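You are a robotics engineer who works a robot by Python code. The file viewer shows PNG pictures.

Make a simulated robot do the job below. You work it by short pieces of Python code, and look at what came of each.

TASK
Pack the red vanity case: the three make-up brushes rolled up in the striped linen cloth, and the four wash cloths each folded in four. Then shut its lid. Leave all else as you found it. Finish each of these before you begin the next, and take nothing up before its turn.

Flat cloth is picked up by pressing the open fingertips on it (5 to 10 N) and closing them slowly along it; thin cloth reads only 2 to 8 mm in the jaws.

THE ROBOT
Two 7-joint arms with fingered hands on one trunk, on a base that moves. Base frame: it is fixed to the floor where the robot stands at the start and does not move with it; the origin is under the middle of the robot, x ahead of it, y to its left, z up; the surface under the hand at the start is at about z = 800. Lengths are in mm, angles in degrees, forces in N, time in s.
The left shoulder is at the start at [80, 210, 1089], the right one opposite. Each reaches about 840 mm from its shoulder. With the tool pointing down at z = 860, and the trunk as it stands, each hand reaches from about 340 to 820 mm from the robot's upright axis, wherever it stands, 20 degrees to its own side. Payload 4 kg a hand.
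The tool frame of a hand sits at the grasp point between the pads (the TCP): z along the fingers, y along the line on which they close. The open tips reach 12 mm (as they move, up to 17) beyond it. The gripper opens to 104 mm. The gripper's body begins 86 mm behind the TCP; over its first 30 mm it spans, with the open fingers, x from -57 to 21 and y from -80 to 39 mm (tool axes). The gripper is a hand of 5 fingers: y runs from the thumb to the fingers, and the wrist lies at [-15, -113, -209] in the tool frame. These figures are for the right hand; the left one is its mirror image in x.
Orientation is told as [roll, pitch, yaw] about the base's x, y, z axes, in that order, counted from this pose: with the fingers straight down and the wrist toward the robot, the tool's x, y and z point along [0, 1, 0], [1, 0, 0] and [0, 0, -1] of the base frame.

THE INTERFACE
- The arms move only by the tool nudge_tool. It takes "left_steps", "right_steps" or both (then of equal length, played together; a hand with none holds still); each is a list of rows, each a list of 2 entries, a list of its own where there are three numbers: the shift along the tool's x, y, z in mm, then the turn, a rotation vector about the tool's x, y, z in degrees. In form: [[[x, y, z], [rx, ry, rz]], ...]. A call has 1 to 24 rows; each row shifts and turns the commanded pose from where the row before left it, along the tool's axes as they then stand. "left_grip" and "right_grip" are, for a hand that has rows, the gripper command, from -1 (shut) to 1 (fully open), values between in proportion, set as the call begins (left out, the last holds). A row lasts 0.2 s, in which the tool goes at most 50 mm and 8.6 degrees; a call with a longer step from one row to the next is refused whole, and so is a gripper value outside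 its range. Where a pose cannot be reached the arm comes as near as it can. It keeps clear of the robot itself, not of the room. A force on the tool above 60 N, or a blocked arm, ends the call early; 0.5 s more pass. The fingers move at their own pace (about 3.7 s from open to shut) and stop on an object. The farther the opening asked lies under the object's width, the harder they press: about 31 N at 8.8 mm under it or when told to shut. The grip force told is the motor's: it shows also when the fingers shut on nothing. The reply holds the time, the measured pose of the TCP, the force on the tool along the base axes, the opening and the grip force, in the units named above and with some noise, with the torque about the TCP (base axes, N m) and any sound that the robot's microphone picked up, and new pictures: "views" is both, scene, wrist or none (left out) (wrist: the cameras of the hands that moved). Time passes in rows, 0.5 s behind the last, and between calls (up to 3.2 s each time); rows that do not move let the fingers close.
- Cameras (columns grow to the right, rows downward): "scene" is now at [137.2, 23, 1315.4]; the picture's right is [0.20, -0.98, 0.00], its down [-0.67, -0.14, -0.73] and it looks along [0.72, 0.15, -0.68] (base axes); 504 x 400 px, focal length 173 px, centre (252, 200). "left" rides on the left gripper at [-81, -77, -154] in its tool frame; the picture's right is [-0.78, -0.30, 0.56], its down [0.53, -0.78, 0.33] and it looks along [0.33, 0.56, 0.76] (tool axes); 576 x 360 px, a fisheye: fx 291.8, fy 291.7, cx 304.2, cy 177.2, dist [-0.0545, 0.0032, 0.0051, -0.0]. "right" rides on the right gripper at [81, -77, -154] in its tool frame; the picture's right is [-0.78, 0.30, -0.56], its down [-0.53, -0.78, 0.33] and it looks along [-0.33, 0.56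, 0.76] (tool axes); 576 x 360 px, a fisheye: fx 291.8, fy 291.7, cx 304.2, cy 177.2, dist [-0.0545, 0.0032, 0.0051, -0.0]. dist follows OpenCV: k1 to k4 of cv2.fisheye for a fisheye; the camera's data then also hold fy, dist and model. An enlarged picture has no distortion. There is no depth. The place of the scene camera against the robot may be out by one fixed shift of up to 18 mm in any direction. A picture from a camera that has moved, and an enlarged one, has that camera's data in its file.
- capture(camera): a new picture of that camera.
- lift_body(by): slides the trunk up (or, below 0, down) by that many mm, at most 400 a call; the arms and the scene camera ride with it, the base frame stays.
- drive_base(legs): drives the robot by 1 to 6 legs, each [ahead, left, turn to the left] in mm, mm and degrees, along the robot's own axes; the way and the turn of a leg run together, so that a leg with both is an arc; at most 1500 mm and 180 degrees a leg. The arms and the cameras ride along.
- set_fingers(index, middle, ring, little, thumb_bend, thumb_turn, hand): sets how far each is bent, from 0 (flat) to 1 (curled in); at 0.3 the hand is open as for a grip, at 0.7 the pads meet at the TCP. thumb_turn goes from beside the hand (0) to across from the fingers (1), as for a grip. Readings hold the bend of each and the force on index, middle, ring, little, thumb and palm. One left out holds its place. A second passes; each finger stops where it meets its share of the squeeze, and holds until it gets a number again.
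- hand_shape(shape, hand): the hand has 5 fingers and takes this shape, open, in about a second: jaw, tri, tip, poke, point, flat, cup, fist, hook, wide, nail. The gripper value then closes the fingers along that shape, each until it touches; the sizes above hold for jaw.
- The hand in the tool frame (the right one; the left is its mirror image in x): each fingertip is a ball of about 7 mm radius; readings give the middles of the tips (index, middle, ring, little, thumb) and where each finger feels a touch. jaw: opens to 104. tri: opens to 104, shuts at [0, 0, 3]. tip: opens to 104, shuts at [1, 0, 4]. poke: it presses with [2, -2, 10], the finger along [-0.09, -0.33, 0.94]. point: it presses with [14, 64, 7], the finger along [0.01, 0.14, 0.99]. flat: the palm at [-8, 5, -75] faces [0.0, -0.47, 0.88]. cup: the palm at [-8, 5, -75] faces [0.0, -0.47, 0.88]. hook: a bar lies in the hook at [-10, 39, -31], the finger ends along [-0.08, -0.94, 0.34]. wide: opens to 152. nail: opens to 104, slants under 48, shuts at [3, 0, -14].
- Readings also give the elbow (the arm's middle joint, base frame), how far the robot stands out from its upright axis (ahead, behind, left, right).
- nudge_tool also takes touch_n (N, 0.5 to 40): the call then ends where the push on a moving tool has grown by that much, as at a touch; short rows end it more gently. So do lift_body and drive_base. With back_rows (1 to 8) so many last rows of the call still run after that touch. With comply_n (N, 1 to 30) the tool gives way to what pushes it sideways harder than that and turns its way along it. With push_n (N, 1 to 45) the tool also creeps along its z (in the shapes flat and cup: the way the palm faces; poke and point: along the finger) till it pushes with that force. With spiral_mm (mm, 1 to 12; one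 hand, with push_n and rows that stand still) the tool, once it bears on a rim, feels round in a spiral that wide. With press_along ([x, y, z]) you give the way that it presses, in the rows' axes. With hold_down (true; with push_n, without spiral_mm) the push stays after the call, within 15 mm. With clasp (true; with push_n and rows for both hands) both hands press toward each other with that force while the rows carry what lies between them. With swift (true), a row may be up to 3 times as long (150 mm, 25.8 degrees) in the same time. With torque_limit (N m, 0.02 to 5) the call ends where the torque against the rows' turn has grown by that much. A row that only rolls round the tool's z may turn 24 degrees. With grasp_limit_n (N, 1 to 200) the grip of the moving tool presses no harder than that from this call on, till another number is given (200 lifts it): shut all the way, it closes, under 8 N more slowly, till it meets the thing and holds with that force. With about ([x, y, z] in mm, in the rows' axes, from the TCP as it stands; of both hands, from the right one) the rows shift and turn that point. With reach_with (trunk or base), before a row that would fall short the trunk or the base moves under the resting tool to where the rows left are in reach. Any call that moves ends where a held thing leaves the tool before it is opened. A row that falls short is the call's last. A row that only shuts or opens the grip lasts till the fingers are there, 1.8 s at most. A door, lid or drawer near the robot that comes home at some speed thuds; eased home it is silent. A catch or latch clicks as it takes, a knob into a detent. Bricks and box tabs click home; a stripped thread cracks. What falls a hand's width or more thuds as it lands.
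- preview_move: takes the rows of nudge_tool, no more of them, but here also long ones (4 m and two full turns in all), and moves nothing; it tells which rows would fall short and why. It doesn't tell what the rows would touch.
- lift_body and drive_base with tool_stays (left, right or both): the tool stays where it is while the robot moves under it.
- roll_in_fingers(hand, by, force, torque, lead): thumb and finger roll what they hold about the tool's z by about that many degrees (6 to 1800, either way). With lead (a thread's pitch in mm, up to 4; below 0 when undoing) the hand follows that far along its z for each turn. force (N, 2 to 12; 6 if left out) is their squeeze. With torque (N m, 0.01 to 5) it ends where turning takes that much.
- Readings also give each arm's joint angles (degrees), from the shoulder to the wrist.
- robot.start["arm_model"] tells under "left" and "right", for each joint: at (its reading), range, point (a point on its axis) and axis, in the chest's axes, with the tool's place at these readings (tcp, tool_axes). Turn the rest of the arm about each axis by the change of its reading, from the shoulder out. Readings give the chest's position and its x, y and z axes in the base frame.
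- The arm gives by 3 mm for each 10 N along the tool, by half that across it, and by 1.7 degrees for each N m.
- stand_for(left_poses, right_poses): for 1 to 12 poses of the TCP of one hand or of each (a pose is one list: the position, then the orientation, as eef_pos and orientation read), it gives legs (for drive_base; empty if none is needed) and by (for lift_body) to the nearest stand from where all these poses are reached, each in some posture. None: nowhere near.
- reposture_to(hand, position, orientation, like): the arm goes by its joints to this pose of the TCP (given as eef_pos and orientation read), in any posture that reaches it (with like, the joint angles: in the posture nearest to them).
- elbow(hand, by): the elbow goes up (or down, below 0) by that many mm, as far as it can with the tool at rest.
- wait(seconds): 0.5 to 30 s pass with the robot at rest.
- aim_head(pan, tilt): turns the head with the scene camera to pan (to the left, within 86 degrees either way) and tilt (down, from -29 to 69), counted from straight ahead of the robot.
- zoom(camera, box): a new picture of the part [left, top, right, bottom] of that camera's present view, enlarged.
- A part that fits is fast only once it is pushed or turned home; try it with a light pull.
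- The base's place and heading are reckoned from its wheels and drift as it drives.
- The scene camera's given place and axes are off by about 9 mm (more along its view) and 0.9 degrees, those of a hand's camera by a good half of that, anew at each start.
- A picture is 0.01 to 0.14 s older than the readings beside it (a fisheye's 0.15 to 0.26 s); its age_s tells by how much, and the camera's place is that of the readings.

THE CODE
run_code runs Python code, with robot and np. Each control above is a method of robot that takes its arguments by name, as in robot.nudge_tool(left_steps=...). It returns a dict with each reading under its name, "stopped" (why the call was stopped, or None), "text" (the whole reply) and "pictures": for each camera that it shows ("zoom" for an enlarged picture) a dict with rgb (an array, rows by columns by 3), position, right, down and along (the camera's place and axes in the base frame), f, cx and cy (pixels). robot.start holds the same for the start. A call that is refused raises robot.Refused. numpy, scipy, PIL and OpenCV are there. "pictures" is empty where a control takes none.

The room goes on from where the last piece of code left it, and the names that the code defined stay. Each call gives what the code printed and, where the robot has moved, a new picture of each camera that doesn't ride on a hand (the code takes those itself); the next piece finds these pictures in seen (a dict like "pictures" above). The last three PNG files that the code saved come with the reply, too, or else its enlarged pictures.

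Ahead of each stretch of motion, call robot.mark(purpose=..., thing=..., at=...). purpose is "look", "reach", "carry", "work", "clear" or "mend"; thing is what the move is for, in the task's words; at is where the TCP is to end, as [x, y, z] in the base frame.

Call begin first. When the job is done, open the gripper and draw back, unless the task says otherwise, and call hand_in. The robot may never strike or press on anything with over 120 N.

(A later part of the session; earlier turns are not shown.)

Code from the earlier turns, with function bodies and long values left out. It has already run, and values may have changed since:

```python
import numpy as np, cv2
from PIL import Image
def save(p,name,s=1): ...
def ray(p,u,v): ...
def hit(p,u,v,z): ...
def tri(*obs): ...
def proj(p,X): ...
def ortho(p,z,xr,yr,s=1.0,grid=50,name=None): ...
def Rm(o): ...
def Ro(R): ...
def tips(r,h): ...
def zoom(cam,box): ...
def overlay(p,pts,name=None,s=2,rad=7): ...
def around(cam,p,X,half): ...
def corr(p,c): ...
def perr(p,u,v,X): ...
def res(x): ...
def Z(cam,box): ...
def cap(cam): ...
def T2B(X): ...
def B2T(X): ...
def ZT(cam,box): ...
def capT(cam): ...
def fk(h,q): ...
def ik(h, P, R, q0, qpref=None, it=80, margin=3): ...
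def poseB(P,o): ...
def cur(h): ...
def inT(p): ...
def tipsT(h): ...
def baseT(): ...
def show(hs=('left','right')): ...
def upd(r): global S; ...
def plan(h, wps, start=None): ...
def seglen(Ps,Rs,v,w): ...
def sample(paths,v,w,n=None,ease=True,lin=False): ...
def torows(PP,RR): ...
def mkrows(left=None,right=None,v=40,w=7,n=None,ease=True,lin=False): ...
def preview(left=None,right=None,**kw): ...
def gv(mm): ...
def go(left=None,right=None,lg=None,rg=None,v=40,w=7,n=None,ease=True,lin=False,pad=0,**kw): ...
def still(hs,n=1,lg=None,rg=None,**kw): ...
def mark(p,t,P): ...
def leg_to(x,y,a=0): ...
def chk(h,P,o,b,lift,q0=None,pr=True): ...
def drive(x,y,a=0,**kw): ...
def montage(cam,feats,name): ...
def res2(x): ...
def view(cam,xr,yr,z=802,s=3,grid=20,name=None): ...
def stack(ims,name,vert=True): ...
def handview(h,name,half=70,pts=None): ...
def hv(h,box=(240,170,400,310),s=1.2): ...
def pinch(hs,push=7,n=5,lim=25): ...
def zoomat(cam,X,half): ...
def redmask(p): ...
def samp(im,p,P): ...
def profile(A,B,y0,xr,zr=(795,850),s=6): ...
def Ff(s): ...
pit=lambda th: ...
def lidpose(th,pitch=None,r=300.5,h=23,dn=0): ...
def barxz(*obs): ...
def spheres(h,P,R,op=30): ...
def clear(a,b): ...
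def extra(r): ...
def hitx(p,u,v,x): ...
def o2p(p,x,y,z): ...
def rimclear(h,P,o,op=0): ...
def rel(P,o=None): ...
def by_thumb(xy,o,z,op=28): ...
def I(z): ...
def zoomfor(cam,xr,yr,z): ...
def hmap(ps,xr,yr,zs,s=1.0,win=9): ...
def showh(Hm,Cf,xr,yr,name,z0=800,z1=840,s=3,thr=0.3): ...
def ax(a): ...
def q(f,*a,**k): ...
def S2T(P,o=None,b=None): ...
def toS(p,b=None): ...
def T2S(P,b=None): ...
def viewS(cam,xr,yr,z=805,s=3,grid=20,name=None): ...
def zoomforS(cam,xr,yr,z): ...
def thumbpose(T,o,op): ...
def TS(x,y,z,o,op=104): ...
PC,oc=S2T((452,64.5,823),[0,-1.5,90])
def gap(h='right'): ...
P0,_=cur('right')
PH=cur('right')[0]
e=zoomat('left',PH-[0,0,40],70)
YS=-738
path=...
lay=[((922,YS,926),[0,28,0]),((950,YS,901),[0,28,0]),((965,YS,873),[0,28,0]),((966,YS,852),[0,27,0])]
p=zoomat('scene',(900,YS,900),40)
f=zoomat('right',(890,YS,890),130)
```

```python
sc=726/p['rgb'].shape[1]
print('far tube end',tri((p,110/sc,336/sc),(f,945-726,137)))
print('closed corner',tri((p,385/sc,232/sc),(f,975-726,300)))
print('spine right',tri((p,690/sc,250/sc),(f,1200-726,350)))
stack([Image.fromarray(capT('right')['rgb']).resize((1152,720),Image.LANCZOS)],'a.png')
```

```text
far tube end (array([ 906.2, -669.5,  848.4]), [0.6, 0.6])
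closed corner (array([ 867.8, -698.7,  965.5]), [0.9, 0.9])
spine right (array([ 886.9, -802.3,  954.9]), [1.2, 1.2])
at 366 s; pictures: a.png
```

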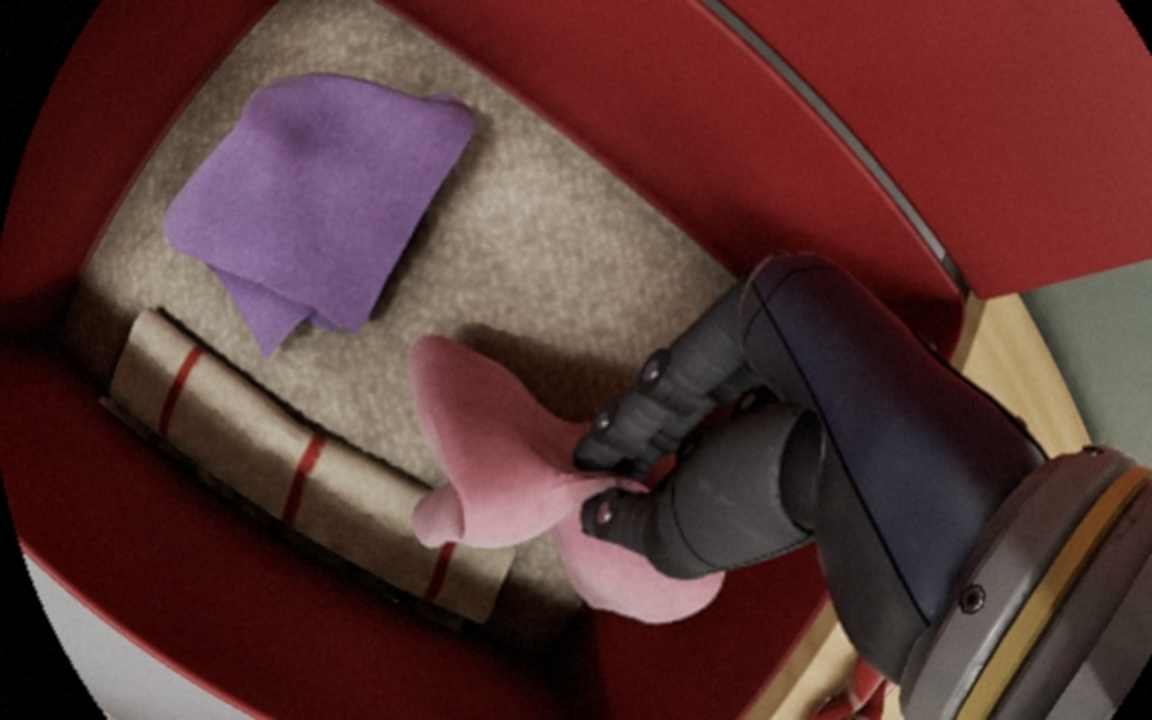

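```python
r=go(right=[((909,YS,921),[0,30,0]),((930,YS-2,905),[0,31,0]),((956,YS-4,888),[0,31,0])],v=14,w=6)
show(['right']); print(gap())
p=zoomat('scene',(920,YS,860),40); f=zoomat('right',(900,YS+10,840),150)
stack([I(p).resize((726,576),Image.LANCZOS),I(f)],'a.png',vert=False)
```

```text
right [ 956.3 -742.8  888.3] [ 0.1 30.7 -0.1] open 0.0 gf 17.5 F [-0.1 -2.3 -0.6] ff [0.0, 0.0, 0.0, 0.0, 0.0, 0.0] q [38, 86, -80, 11, 82, -82, -16] el [ 671. -691. 1136.]
t 368.4 base [ 294.2 -347.1   10.3] chest z 1161.0 stopped None
[19.4, 20.6]
at 369 s; pictures: scene, a.png
```

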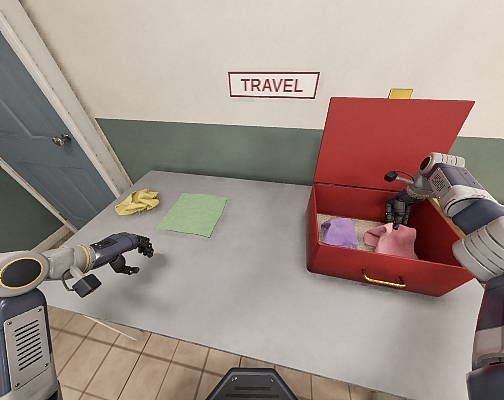

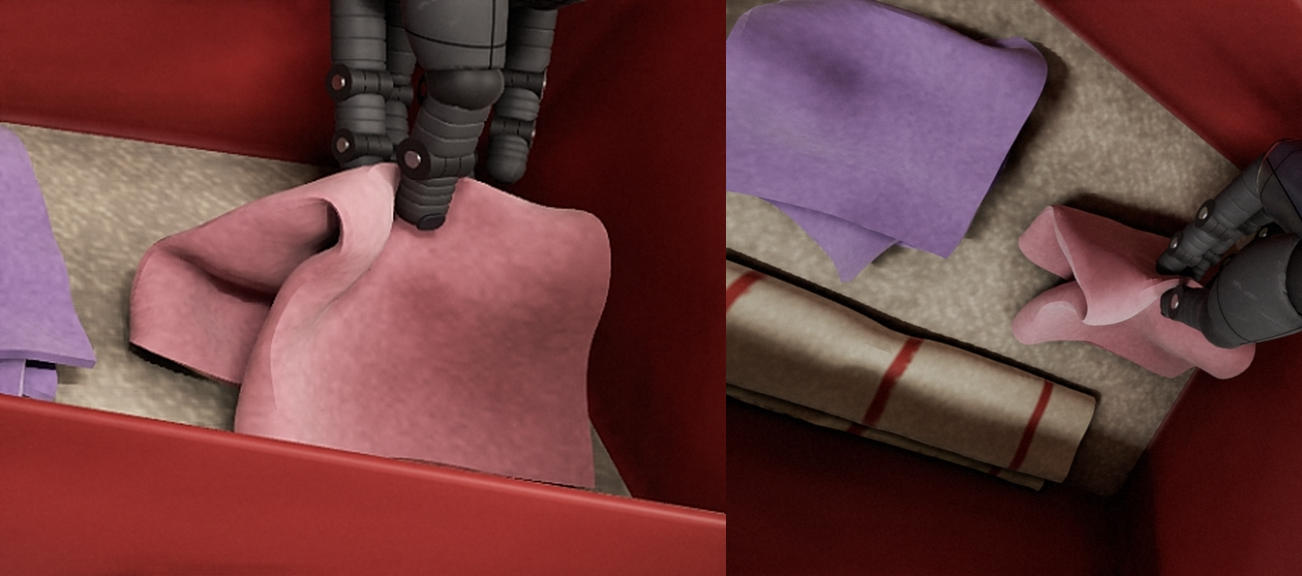

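```python
r=go(right=[((965,YS-5,868),[0,29,0]),((967,YS-5,848),[0,27,0])],v=12,w=6)
p=zoomat('scene',(930,YS,840),40); f=zoomat('right',(900,YS+10,830),150)
stack([I(p).resize((726,576),Image.LANCZOS),I(f)],'b.png',vert=False)
show(['right'])
```

```text
right [ 966.4 -742.   847.8] [-0.4 27.4 -0.2] open 0.0 gf 17.7 F [ 1.7 -3.5  1.3] ff [0.1, 0.0, 0.0, 0.0, 0.1, 0.0] q [38, 82, -79, 12, 80, -75, -17] el [ 668. -690. 1114.]
t 370.5 base [ 294.2 -347.1   10.3] chest z 1161.0 stopped None
at 371 s; pictures: scene, b.png
```

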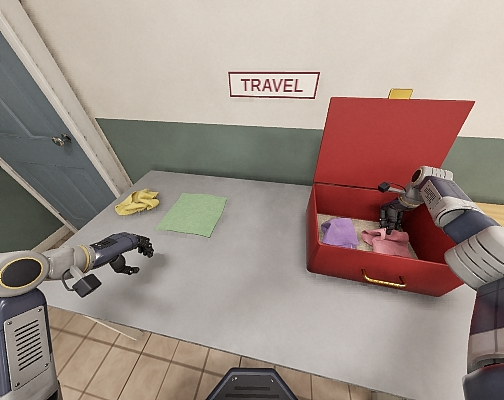

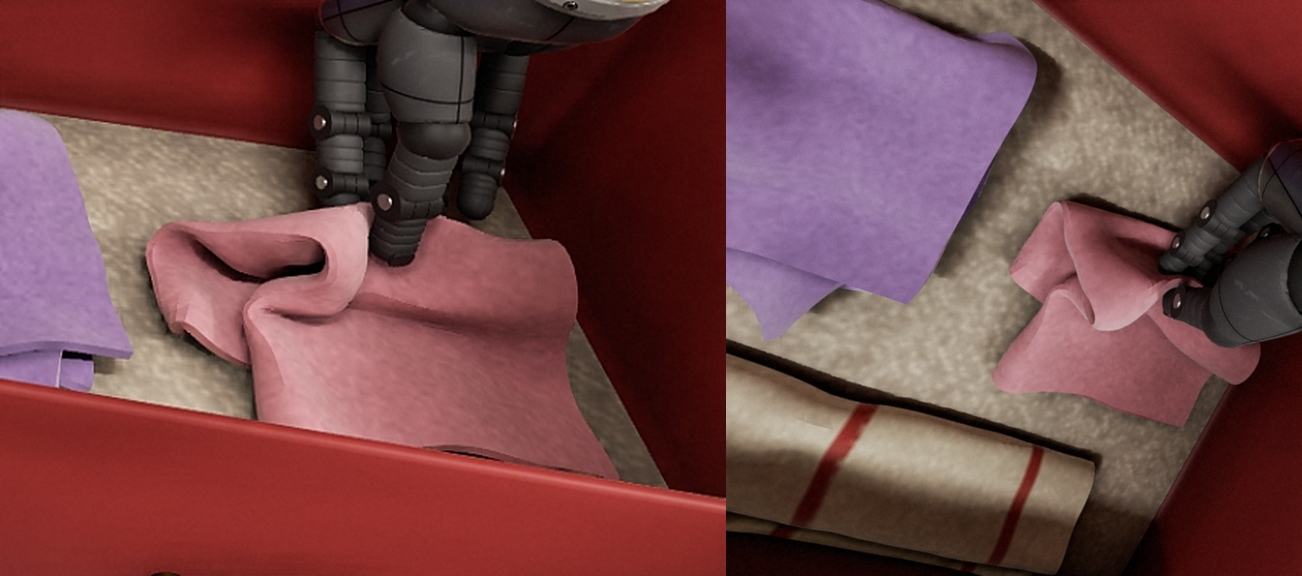

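```python
tg=[((980,YS-4,850),[0,18,0]),((997,YS-3,846),[0,6,0])]
print([rimclear('right',np.array(P,float),o,24) for P,o in tg])
r=go(right=tg,v=10,w=5)
p=zoomat('scene',(950,YS,840),40); f=zoomat('right',(940,YS+10,830),150)
stack([I(p).resize((726,576),Image.LANCZOS),I(f)],'b.png',vert=False)
show(['right'])
```

```text
[{'front': 146, 'back': 13, 'left': 183, 'right': 44}, {'front': 110, 'back': 4, 'left': 179, 'right': 45}]
right [ 996.2 -741.   845.9] [0.5 5.8 0.3] open 0.0 gf 17.8 F [ 0.2 -1.7  2.1] ff [0.0, 0.0, 0.0, 0.0, 0.1, 0.1] q [56, 77, -82, 43, 78, -54, -5] el [ 603. -758. 1087.]
t 372.2 base [ 294.2 -347.1   10.3] chest z 1159.2 stopped None
at 372 s; pictures: scene, b.png
```

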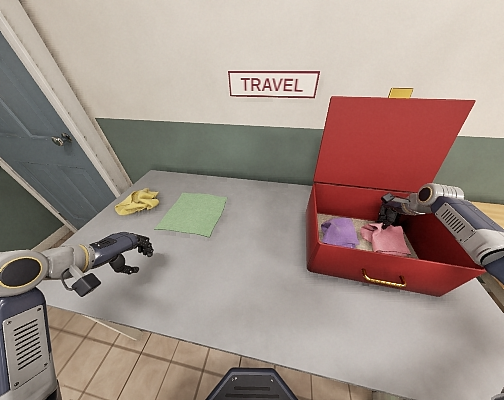

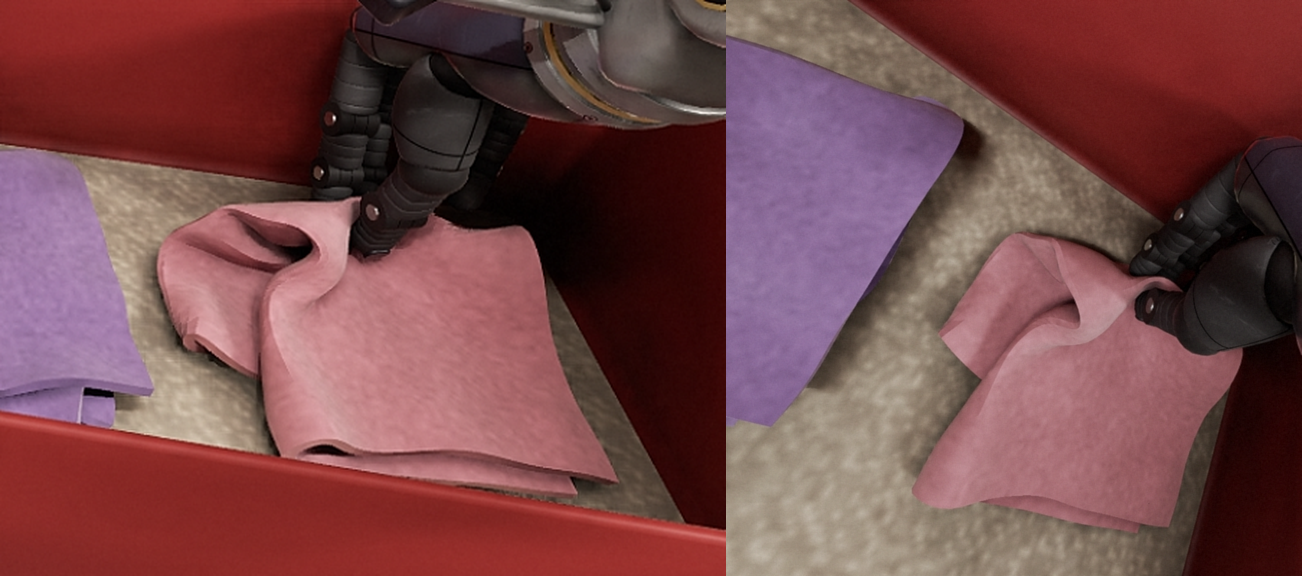

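```python
mark('clear','pink wash cloth',(930,-735,1000))
r=go(right=[((994,YS-3,852),[0,5,0]),((990,YS-3,880),[0,3,0]),((975,YS-2,935),[0,0,0]),((935,YS,1000),[0,0,0])],rg=20,v=20,n=10)
show(['right'])
p=zoomat('scene',(960,YS,830),35); f=zoomat('right',(950,YS,820),90)
stack([I(p).resize((726,576),Image.LANCZOS),I(f)],'a.png',vert=False)
im=view('right',(780,1060),(-850,-590),z=825,s=3,grid=20,name='c.png')
```

```text
right [ 934.5 -737.3 1000. ] [-0.1  0.4 -0.2] open 22.1 gf 0.0 F [ 1.2 -0.2 -0.1] ff [0.0, 0.0, 0.1, 0.0, 0.1, 0.1] q [74, 89, -78, 72, 80, -65, 9] el [ 533. -812. 1151.]
t 374.8 base [ 294.2 -347.1   10.3] chest z 1159.8 stopped None
at 375 s; pictures: scene, a.png, c.png
```

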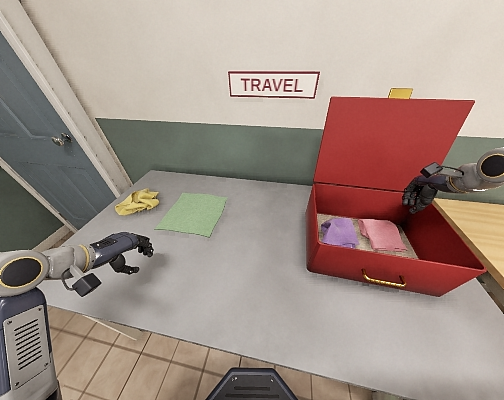

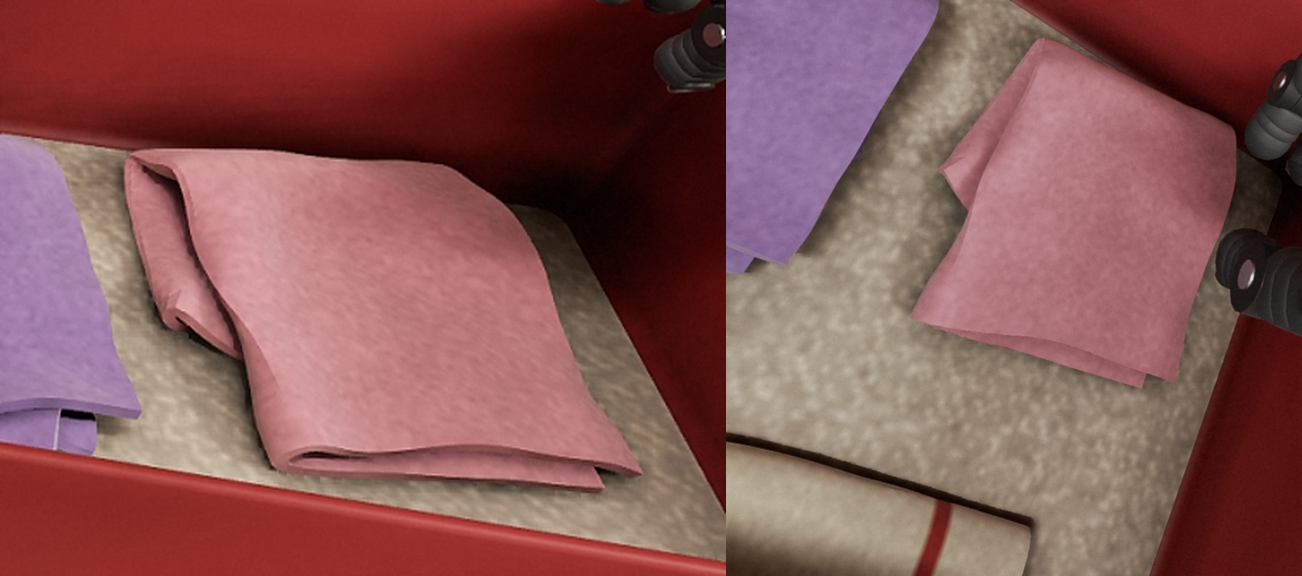

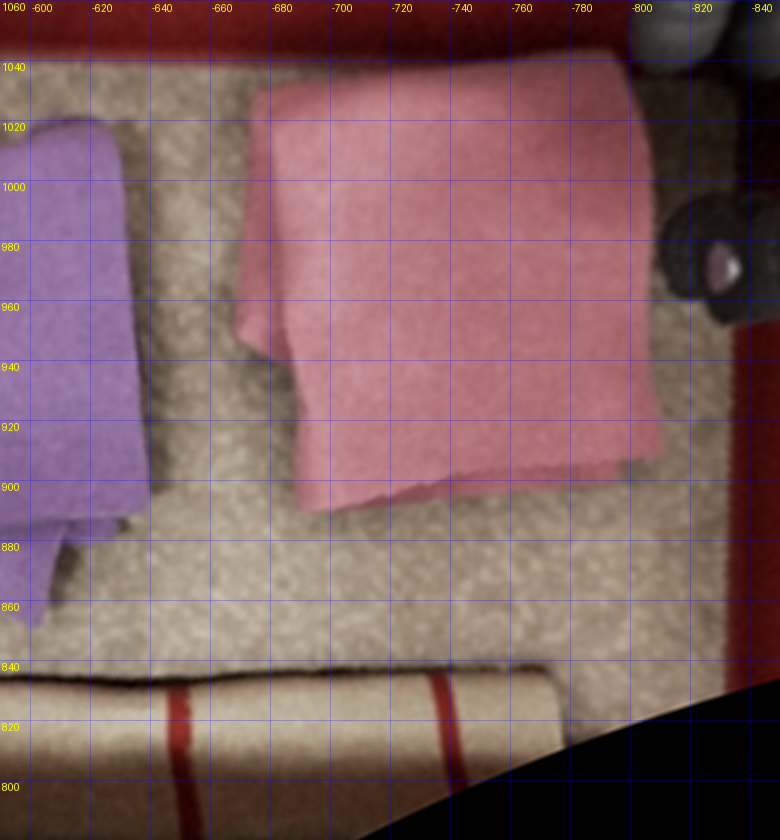

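```python
xr,yr=(880,1050),(-820,-660)
ps=[zoomfor('right',xr,yr,(805,860)),zoomfor('scene',xr,yr,(805,860))]
Hm,Cf=hmap(ps,xr,yr,np.arange(808,865,1.0),win=16)
_=showh(Hm,Cf,xr,yr,'c.png',z0=808,z1=858,s=4,thr=0.15)
for y in (-705,-725,-745,-765,-785):
    print(y,[(x,int(Hm[xr[1]-x,yr[1]-y])) for x in range(910,1035,10) if Cf[xr[1]-x,yr[1]-y]>0.15])
f=zoomat('right',(940,-690,820),30); p=zoomat('scene',(940,-690,820),14)
stack([I(p).resize((726,576),Image.LANCZOS),I(f)],'a.png',vert=False)
```

```text
-705 [(910, 824), (920, 825), (930, 826), (940, 826), (950, 827), (960, 827), (970, 830), (980, 833), (990, 836), (1000, 837), (1010, 837), (1020, 832), (1030, 829)]
-725 [(910, 821), (920, 822), (930, 823), (940, 825), (950, 826), (960, 826), (970, 826), (980, 826), (990, 827), (1000, 830), (1010, 835), (1020, 833), (1030, 827)]
-745 [(910, 820), (920, 821), (930, 822), (940, 824), (950, 825), (960, 825), (970, 826), (980, 826), (990, 828), (1000, 830), (1010, 832), (1020, 831), (1030, 824)]
-765 [(910, 821), (920, 822), (930, 822), (940, 824), (950, 825), (960, 826), (970, 827), (980, 830), (990, 832), (1000, 834), (1010, 834), (1020, 819), (1030, 821)]
-785 [(910, 819), (920, 821), (930, 822), (940, 823), (950, 824), (960, 825), (970, 829), (980, 831), (990, 835), (1000, 836), (1010, 835), (1030, 826)]
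at 375 s; pictures: c.png, a.png
```

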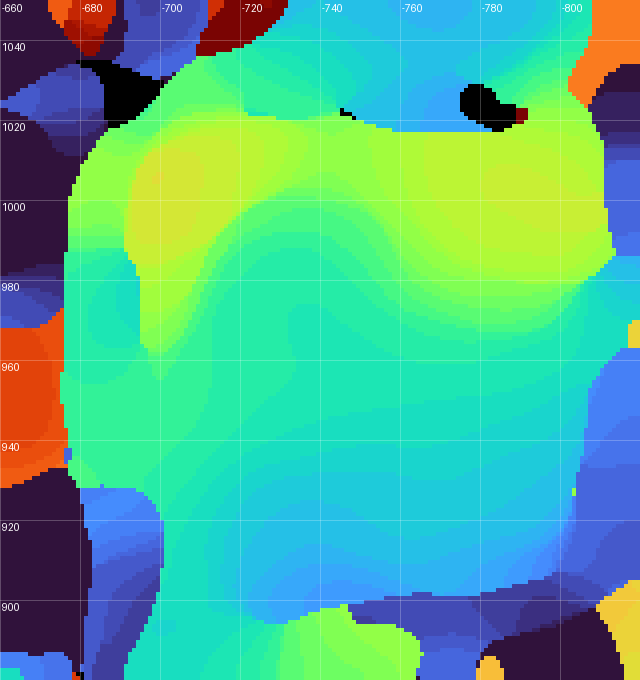

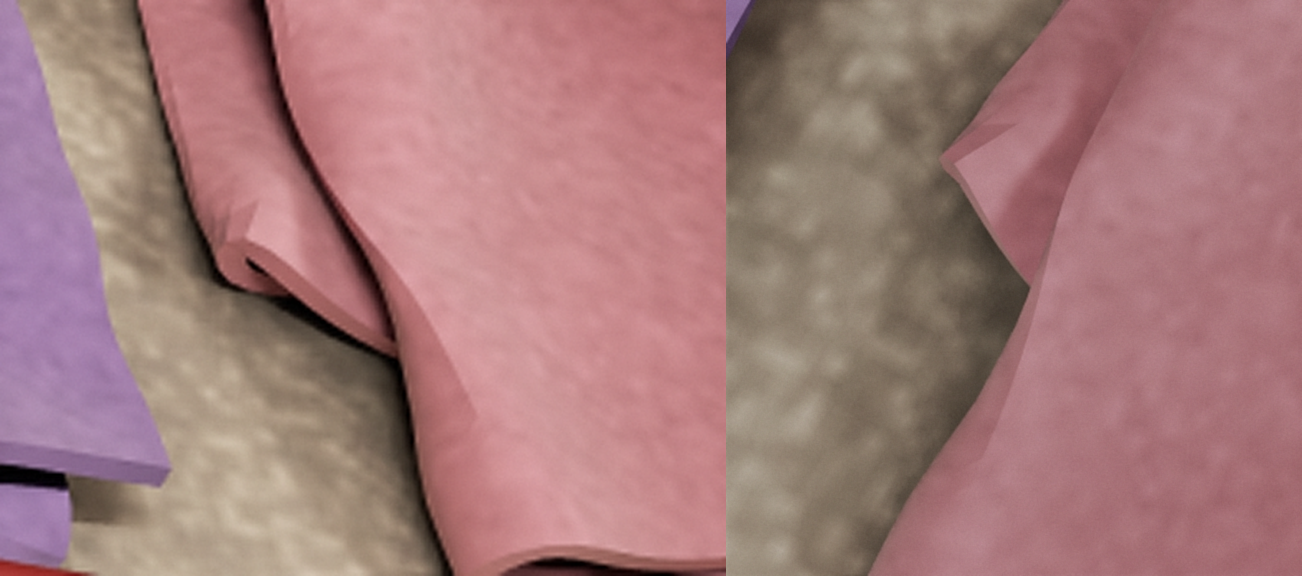

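```python
of=[0,-1,0]; PF=np.array([921,-712,836.])
print(rimclear('right',PF-[0,0,14],of,30))
mark('mend','pink wash cloth',PF)
r=go(right=[((925,-718,900),of),(PF,of)],rg=30,v=28,n=8)
show(['right']); print(tipsT('right').round(1))
p=zoomat('scene',(930,-720,830),28); f=zoomat('right',(925,-712,825),110)
stack([I(p).resize((726,576),Image.LANCZOS),I(f)],'a.png',vert=False)
im=view('right',(850,1010),(-800,-640),z=822,s=4,grid=20,name='c.png')
```

```text
{'front': 13, 'back': 82, 'left': 145, 'right': 74}
right [ 922.9 -712.5  836.2] [-0.2 -1.1 -0.1] open 30.8 gf 0.1 F [ 1.4 -1.6  0.1] ff [0.0, 0.0, 0.0, 0.1, 0.0, 0.0] q [76, 72, -91, 76, 63, -47, 16] el [ 515. -803. 1067.]
t 377.2 base [ 294.2 -347.1   10.3] chest z 1159.4 stopped None
[[ 943.6 -707.   831.9]
 [ 945.  -724.   831.9]
 [ 945.5 -739.1  837. ]
 [ 946.6 -753.7  848.6]
 [ 900.3 -713.   832.3]]
at 377 s; pictures: scene, a.png, c.png
```

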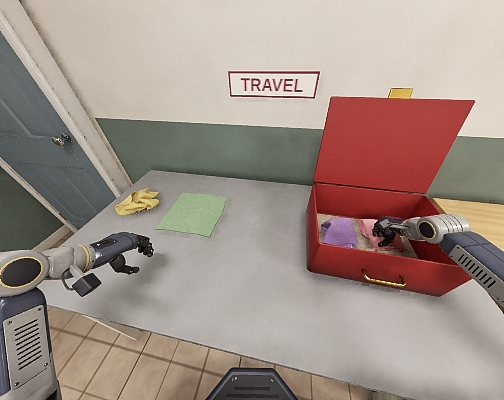

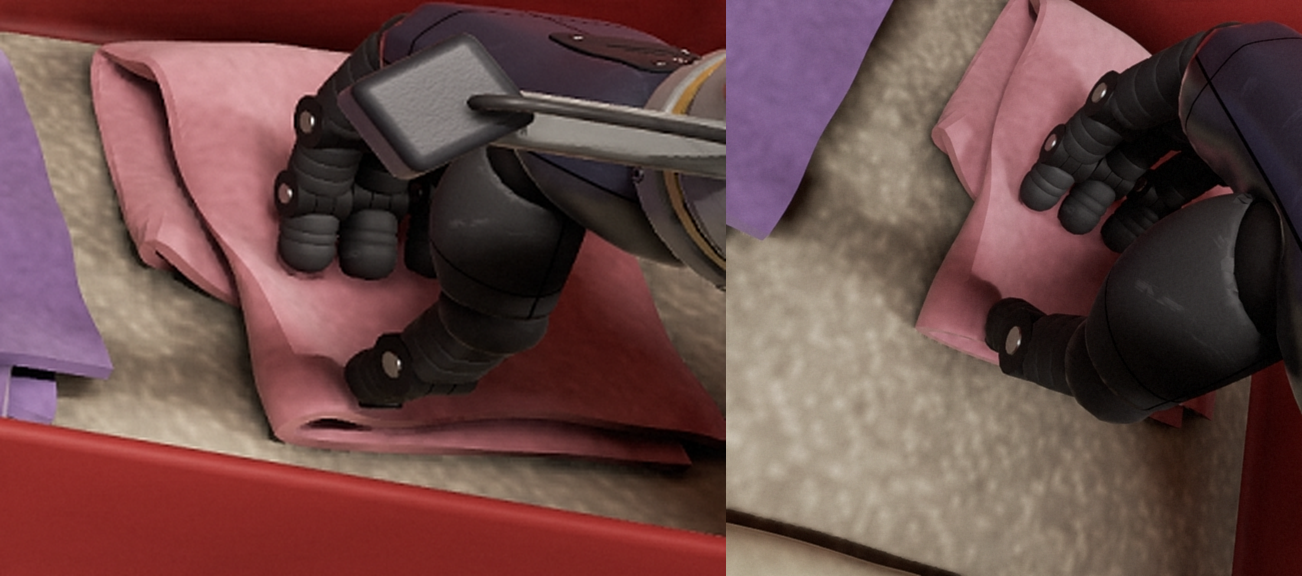

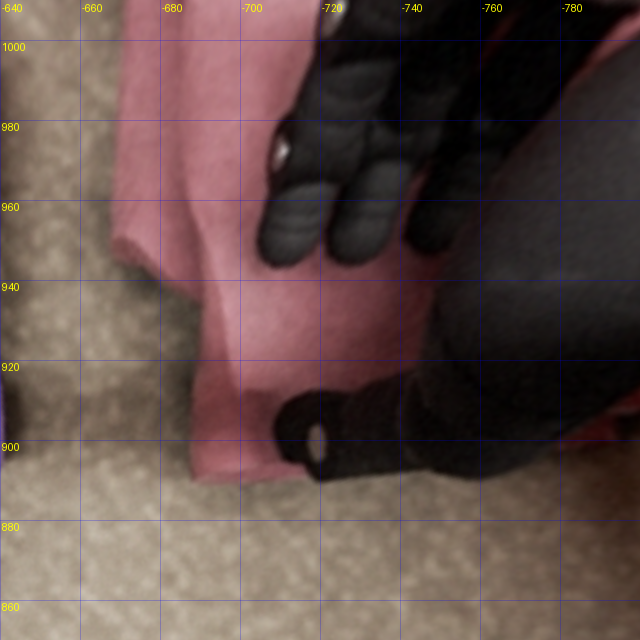

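```python
of=[0,-1.5,-53]; PF=by_thumb((898,-696),of,833,op=26); print(PF,rimclear('right',PF-[0,0,12],of,26))
print(q(preview,right=[(PF+[5,0,10],[0,-1,-30]),(PF,of),(PF+[45,10,10],of)])[:120])
r=go(right=[(PF+[8,0,12],[0,-1,-20]),(PF+[1,0,8],[0,-1.5,-48]),(PF,of)],rg=26,v=15,w=7,n=9)
show(['right']); print(tipsT('right').round(1))
p=zoomat('scene',(930,-720,830),28); f=zoomat('right',(915,-712,825),110)
stack([I(p).resize((726,576),Image.LANCZOS),I(f)],'a.png',vert=False)
```

```text
[ 910.3 -712.3  833. ] {'front': 25, 'back': 103, 'left': 113, 'right': 65}
every row is in reach
right fingertips at the last pose, as now bent (base frame): [[1109.0, -480.0, 839.0], [1099.0, -4
right [ 910.9 -712.3  833.4] [  0.3  -1.6 -53. ] open 24.6 gf 0.1 F [ 1.2 -1.2  0.2] ff [0.0, 0.0, 0.0, 0.1, 0.1, 0.0] q [64, 69, -89, 79, 31, -80, 83] el [ 564. -773. 1050.]
t 379.4 base [ 294.2 -347.1   10.3] chest z 1158.7 stopped None
[[ 928.2 -724.7  829.1]
 [ 913.9 -734.9  830.3]
 [ 901.6 -744.8  833.9]
 [ 889.4 -755.   845.3]
 [ 899.  -695.2  829.4]]
at 379 s; pictures: scene, a.png
```

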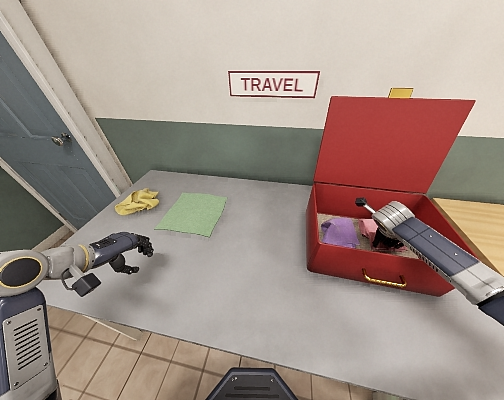

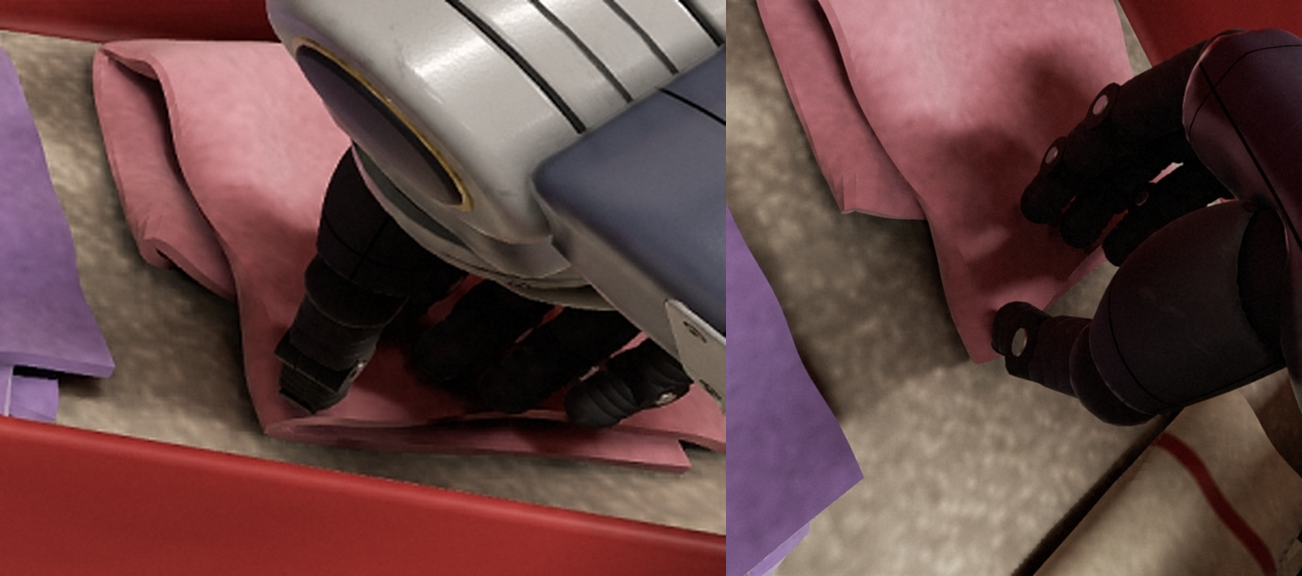

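```python
still(['right'],n=3,push_n=6)
r=still(['right'],n=5,rg=0,push_n=6,grasp_limit_n=20); show(['right']); print(gap())
f0=zoomat('right',(915,-712,825),110)
P0,_=cur('right')
r=go(right=[(P0+[3,2,22],of),(P0+[22,8,40],of),(P0+[42,14,36],of)],v=12,n=7)
show(['right']); print(gap())
p=zoomat('scene',(950,-720,830),30); f=zoomat('right',(955,-705,830),130)
stack([I(f0),I(f)],'a.png',vert=False); I(p).resize((1008,800),Image.LANCZOS).save('b.png')
im=view('right',(860,1060),(-820,-640),z=818,s=3.5,grid=20,name='c.png')
```

```text
right [ 911.2 -711.3  825. ] [  0.5  -1.8 -52.8] open 0.0 gf 20.0 F [ 1.2 -0.1  5.8] ff [0.1, 0.0, 0.0, 0.0, 0.0, 0.1] q [64, 68, -90, 79, 29, -79, 84] el [ 562. -771. 1045.]
t 383.0 base [ 294.2 -347.1   10.3] chest z 1158.7 stopped None
[15.0, 14.1]
right [ 952.2 -698.7  857.7] [ -0.2  -1.3 -52.8] open 0.0 gf 3.1 F [ 0.9 -0.7 -0.7] ff [0.0, 0.1, 0.0, 0.0, 0.1, 0.0] q [56, 72, -85, 70, 34, -81, 80] el [ 602. -751. 1067.]
t 385.0 base [ 294.2 -347.1   10.3] chest z 1159.0 stopped None
[10.8, 11.5]
at 385 s; pictures: scene, a.png, b.png, c.png
```

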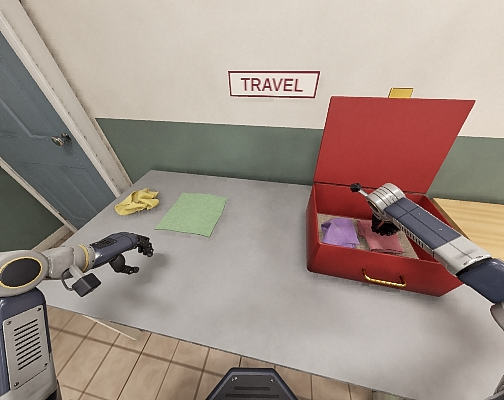

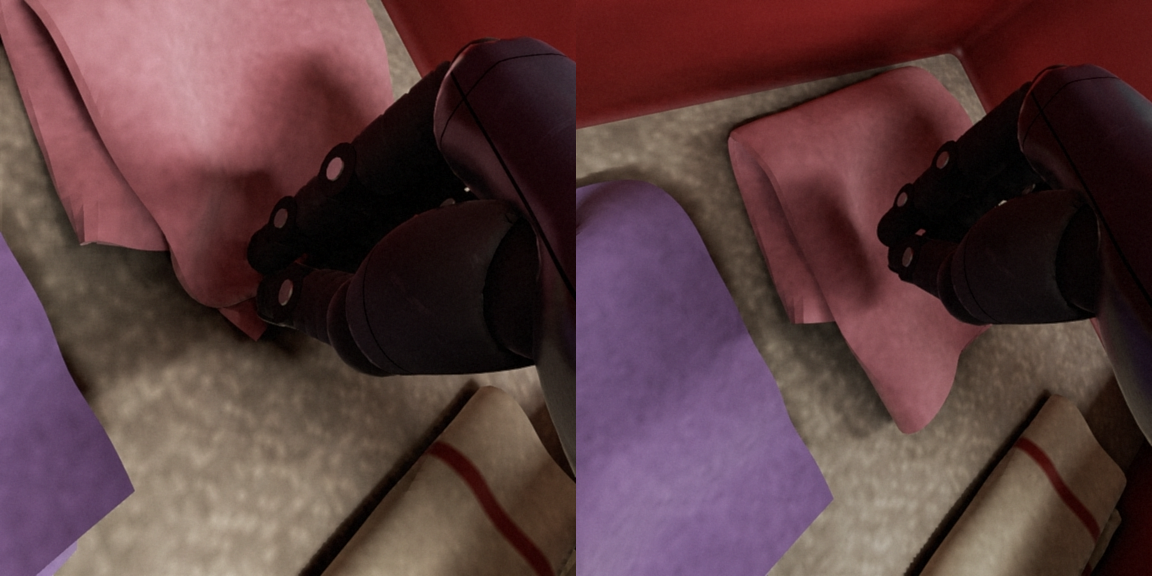

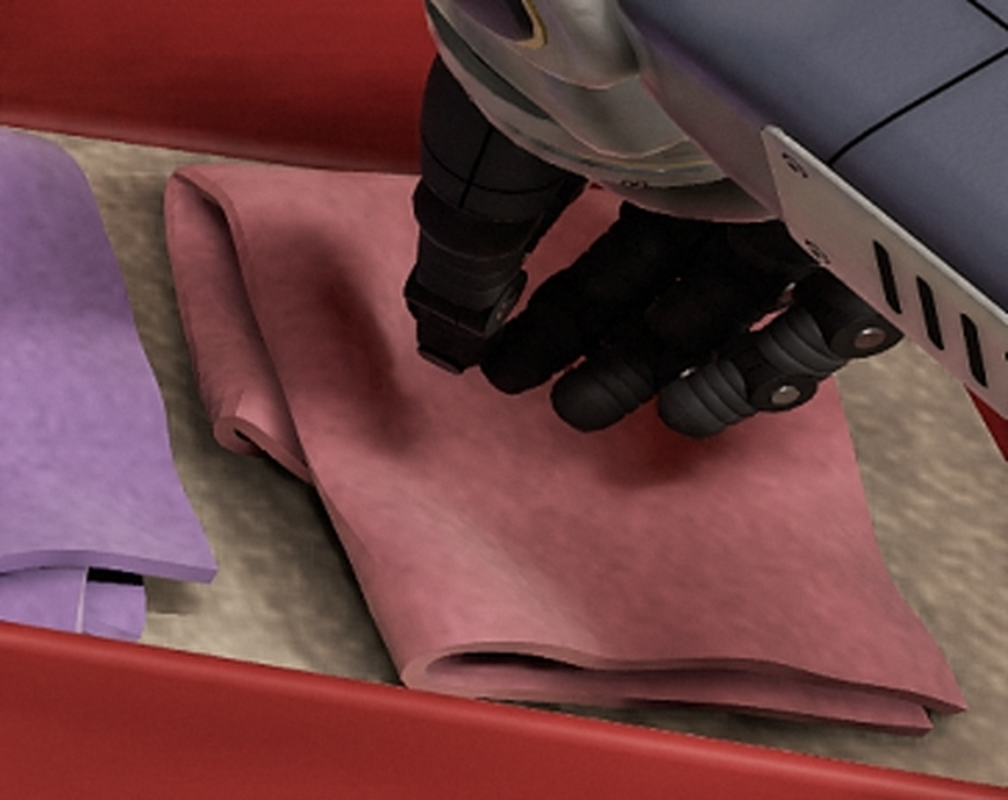

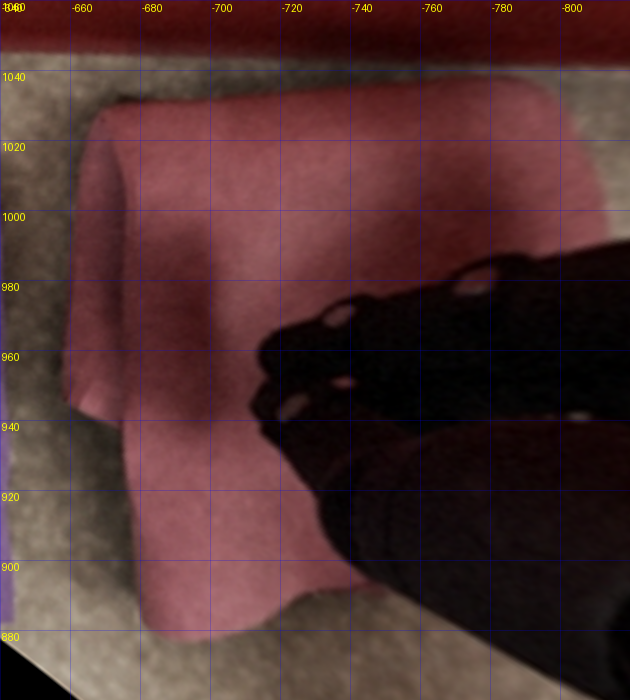

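```python
og=[0,-1.5,11]
mark('mend','pink wash cloth',(935,-680,828))
r=go(right=[((938,-684,868),og)],rg=88,v=15,w=8)
r=upd(robot.hand_shape(shape='tip',hand='right'))
show(['right']); P,R=cur('right'); print(((tipsT('right')-P)@R).round(1)); print(tipsT('right').round(1))
p=zoomat('scene',(950,-700,850),34); f=zoomat('right',(945,-685,830),130)
stack([I(p).resize((726,576),Image.LANCZOS),I(f)],'a.png',vert=False)
im=view('right',(860,1060),(-780,-600),z=819,s=4,grid=20,name='c.png')
```

```text
right [ 938.3 -683.8  866.6] [ 0.  -1.3 10.4] open 95.2 gf 0.2 F [ 0.2 -1.  -0.4] ff [0.0, 0.0, 0.0, 0.1, 0.1, 0.0] q [72, 74, -86, 74, 72, -51, 1] el [ 533. -797. 1071.]
t 389.1 base [ 294.2 -347.1   10.3] chest z 1158.0 stopped None
[[  0.   55.2   3.8]
 [ -9.   -4.2 -42.3]
 [-25.   -7.7 -52.4]
 [-36.   -8.5 -54.8]
 [ -0.4 -58.8   2. ]]
[[ 992.7 -673.8  864.1]
 [ 934.9 -693.6  908.8]
 [ 934.1 -710.   918.8]
 [ 935.3 -720.9  921.2]
 [ 880.6 -694.8  863.3]]
at 389 s; pictures: scene, a.png, c.png
```

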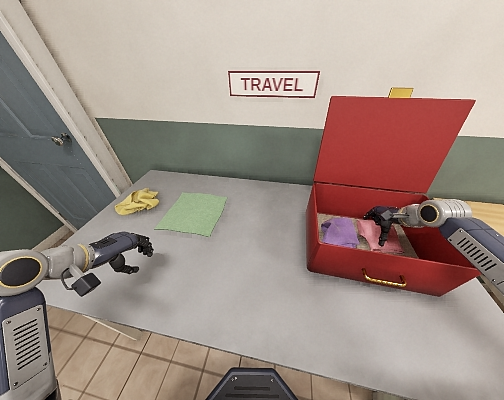

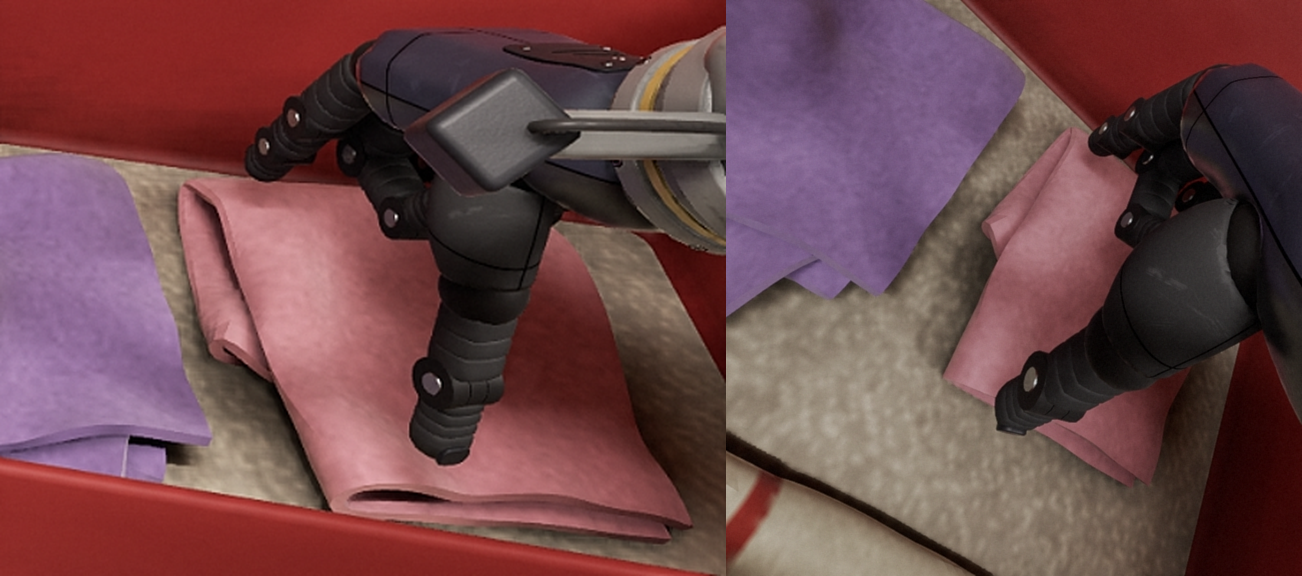

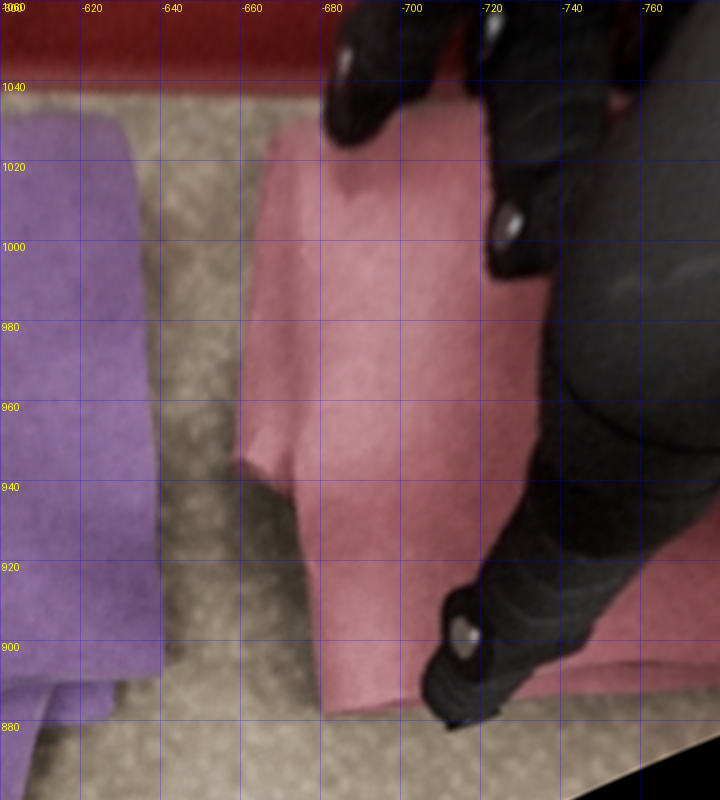

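```python
og=[0,-1.5,17.5]; PG=np.array([930,-677.5,836.])
r=go(right=[(PG+[2,0,18],og),(PG,og)],rg=67,v=8,n=7)
t=tipsT('right'); print(t[[0,4]].round(1),rimclear('right',PG-[0,0,12],og,66))
p=zoomat('scene',(940,-680,830),24); f=zoomat('right',(935,-678,822),100)
stack([I(p).resize((726,576),Image.LANCZOS),I(f)],'a.png',vert=False)
show(['right'])
```

```text
[[ 967.8 -665.   832.9]
 [ 889.7 -690.2  831.7]] {'front': 23, 'back': 45, 'left': 139, 'right': 75}
right [ 929.1 -677.8  835.8] [ 0.1 -1.5 17.6] open 69.5 gf 0.1 F [-0.5  0.3 -0.6] ff [0.1, 0.0, 0.1, 0.0, 0.0, 0.0] q [73, 69, -86, 72, 76, -49, -11] el [ 526. -793. 1050.]
t 391.4 base [ 294.2 -347.1   10.3] chest z 1158.0 stopped None
at 391 s; pictures: scene, a.png
```

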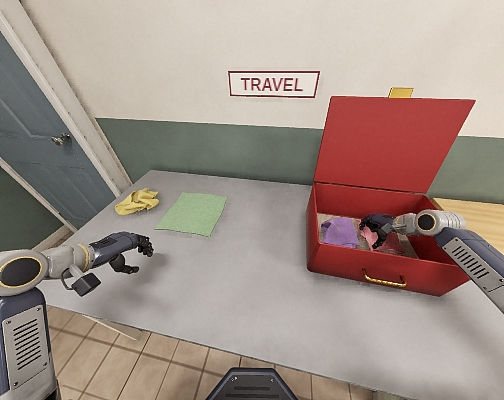

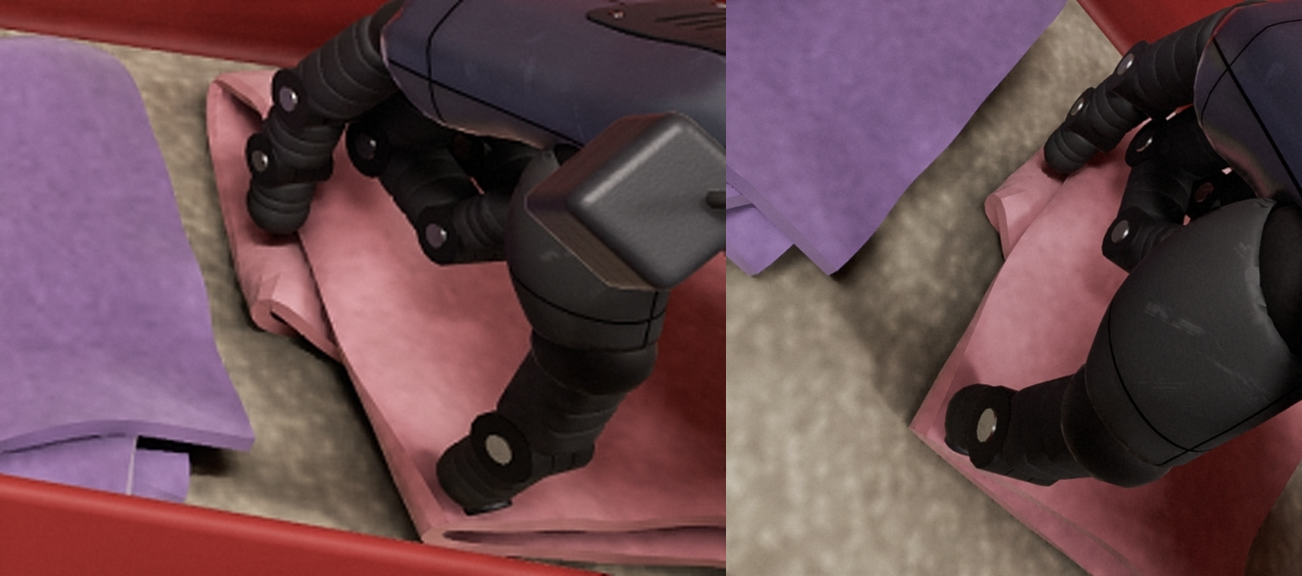

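```python
still(['right'],n=4,push_n=5)
t0=tipsT('right')[[0,4]]
r=still(['right'],n=8,rg=24,push_n=5,grasp_limit_n=20); show(['right']); print(t0.round(1),tipsT('right')[[0,4]].round(1))
p=zoomat('scene',(950,-710,830),30); f=zoomat('right',(935,-678,822),110)
stack([I(p).resize((726,576),Image.LANCZOS),I(f)],'a.png',vert=False)
```

```text
right [ 930.2 -677.6  820.9] [ 0.1 -1.6 17.6] open 10.3 gf 0.1 F [-0.4 -0.1  4.5] ff [0.0, 0.1, 0.0, 0.0, 0.0, 0.0] q [72, 67, -86, 70, 75, -48, -13] el [ 526. -788. 1041.]
t 396.3 base [ 294.2 -347.1   10.3] chest z 1158.0 stopped None
[[ 956.9 -669.2  825. ]
 [ 901.8 -686.3  824.6]] [[ 940.2 -672.6  816.8]
 [ 921.  -680.3  818.8]]
at 396 s; pictures: scene, a.png
```

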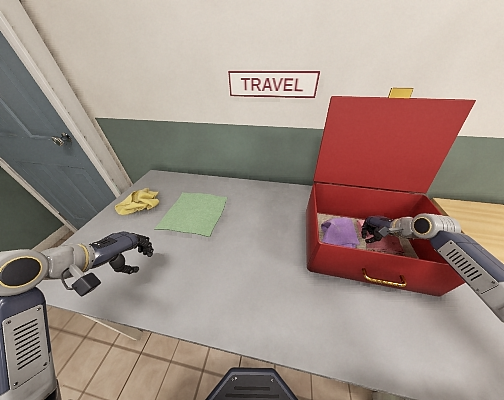

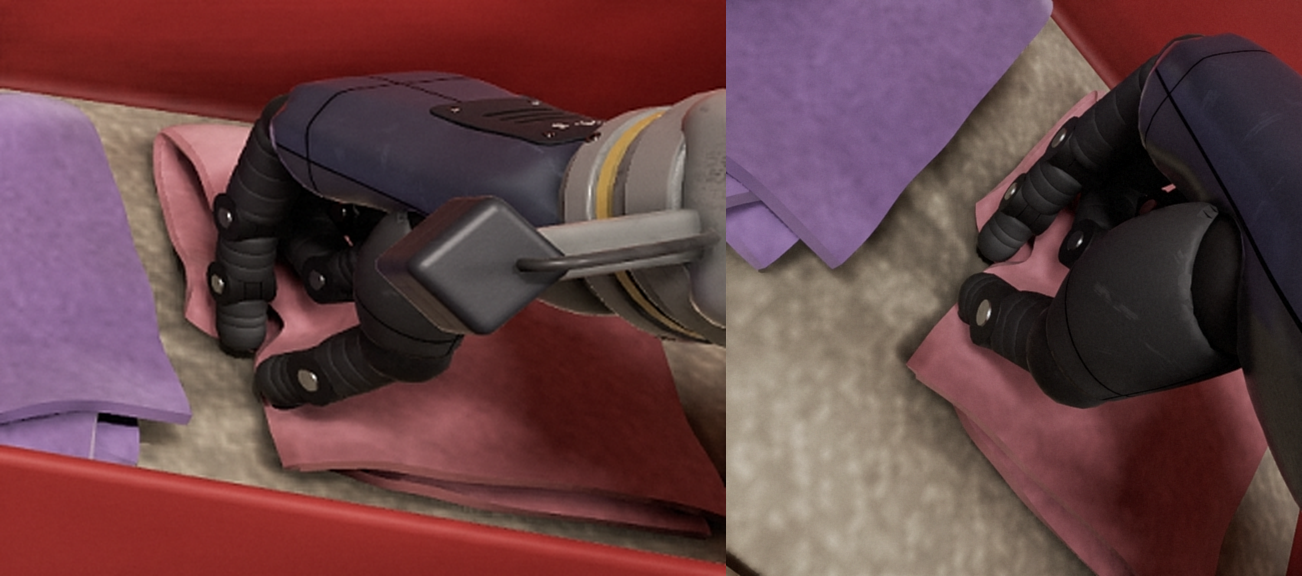

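```python
r=go(right=[((930,-678,850),og),((935,-690,900),[0,0,10])],rg=45,v=18,n=6)
show(['right'])
p=zoomat('scene',(950,-720,830),30); f=zoomat('right',(950,-710,822),120)
stack([I(p).resize((726,576),Image.LANCZOS),I(f)],'a.png',vert=False)
im=view('right',(860,1060),(-830,-600),z=819,s=3.5,grid=20,name='c.png')
im=view('scene',(860,1060),(-830,-600),z=819,s=3.5,grid=20,name='b.png')
```

```text
right [ 935.2 -689.5  898.1] [-0.3 -0.2 10.3] open 43.0 gf 0.1 F [1.3 0.5 0.2] ff [0.0, 0.0, 0.0, 0.0, 0.0, 0.0] q [72, 76, -82, 75, 74, -56, 2] el [ 535. -802. 1085.]
t 398.0 base [ 294.2 -347.1   10.3] chest z 1157.6 stopped None
at 398 s; pictures: scene, a.png, c.png, b.png
```

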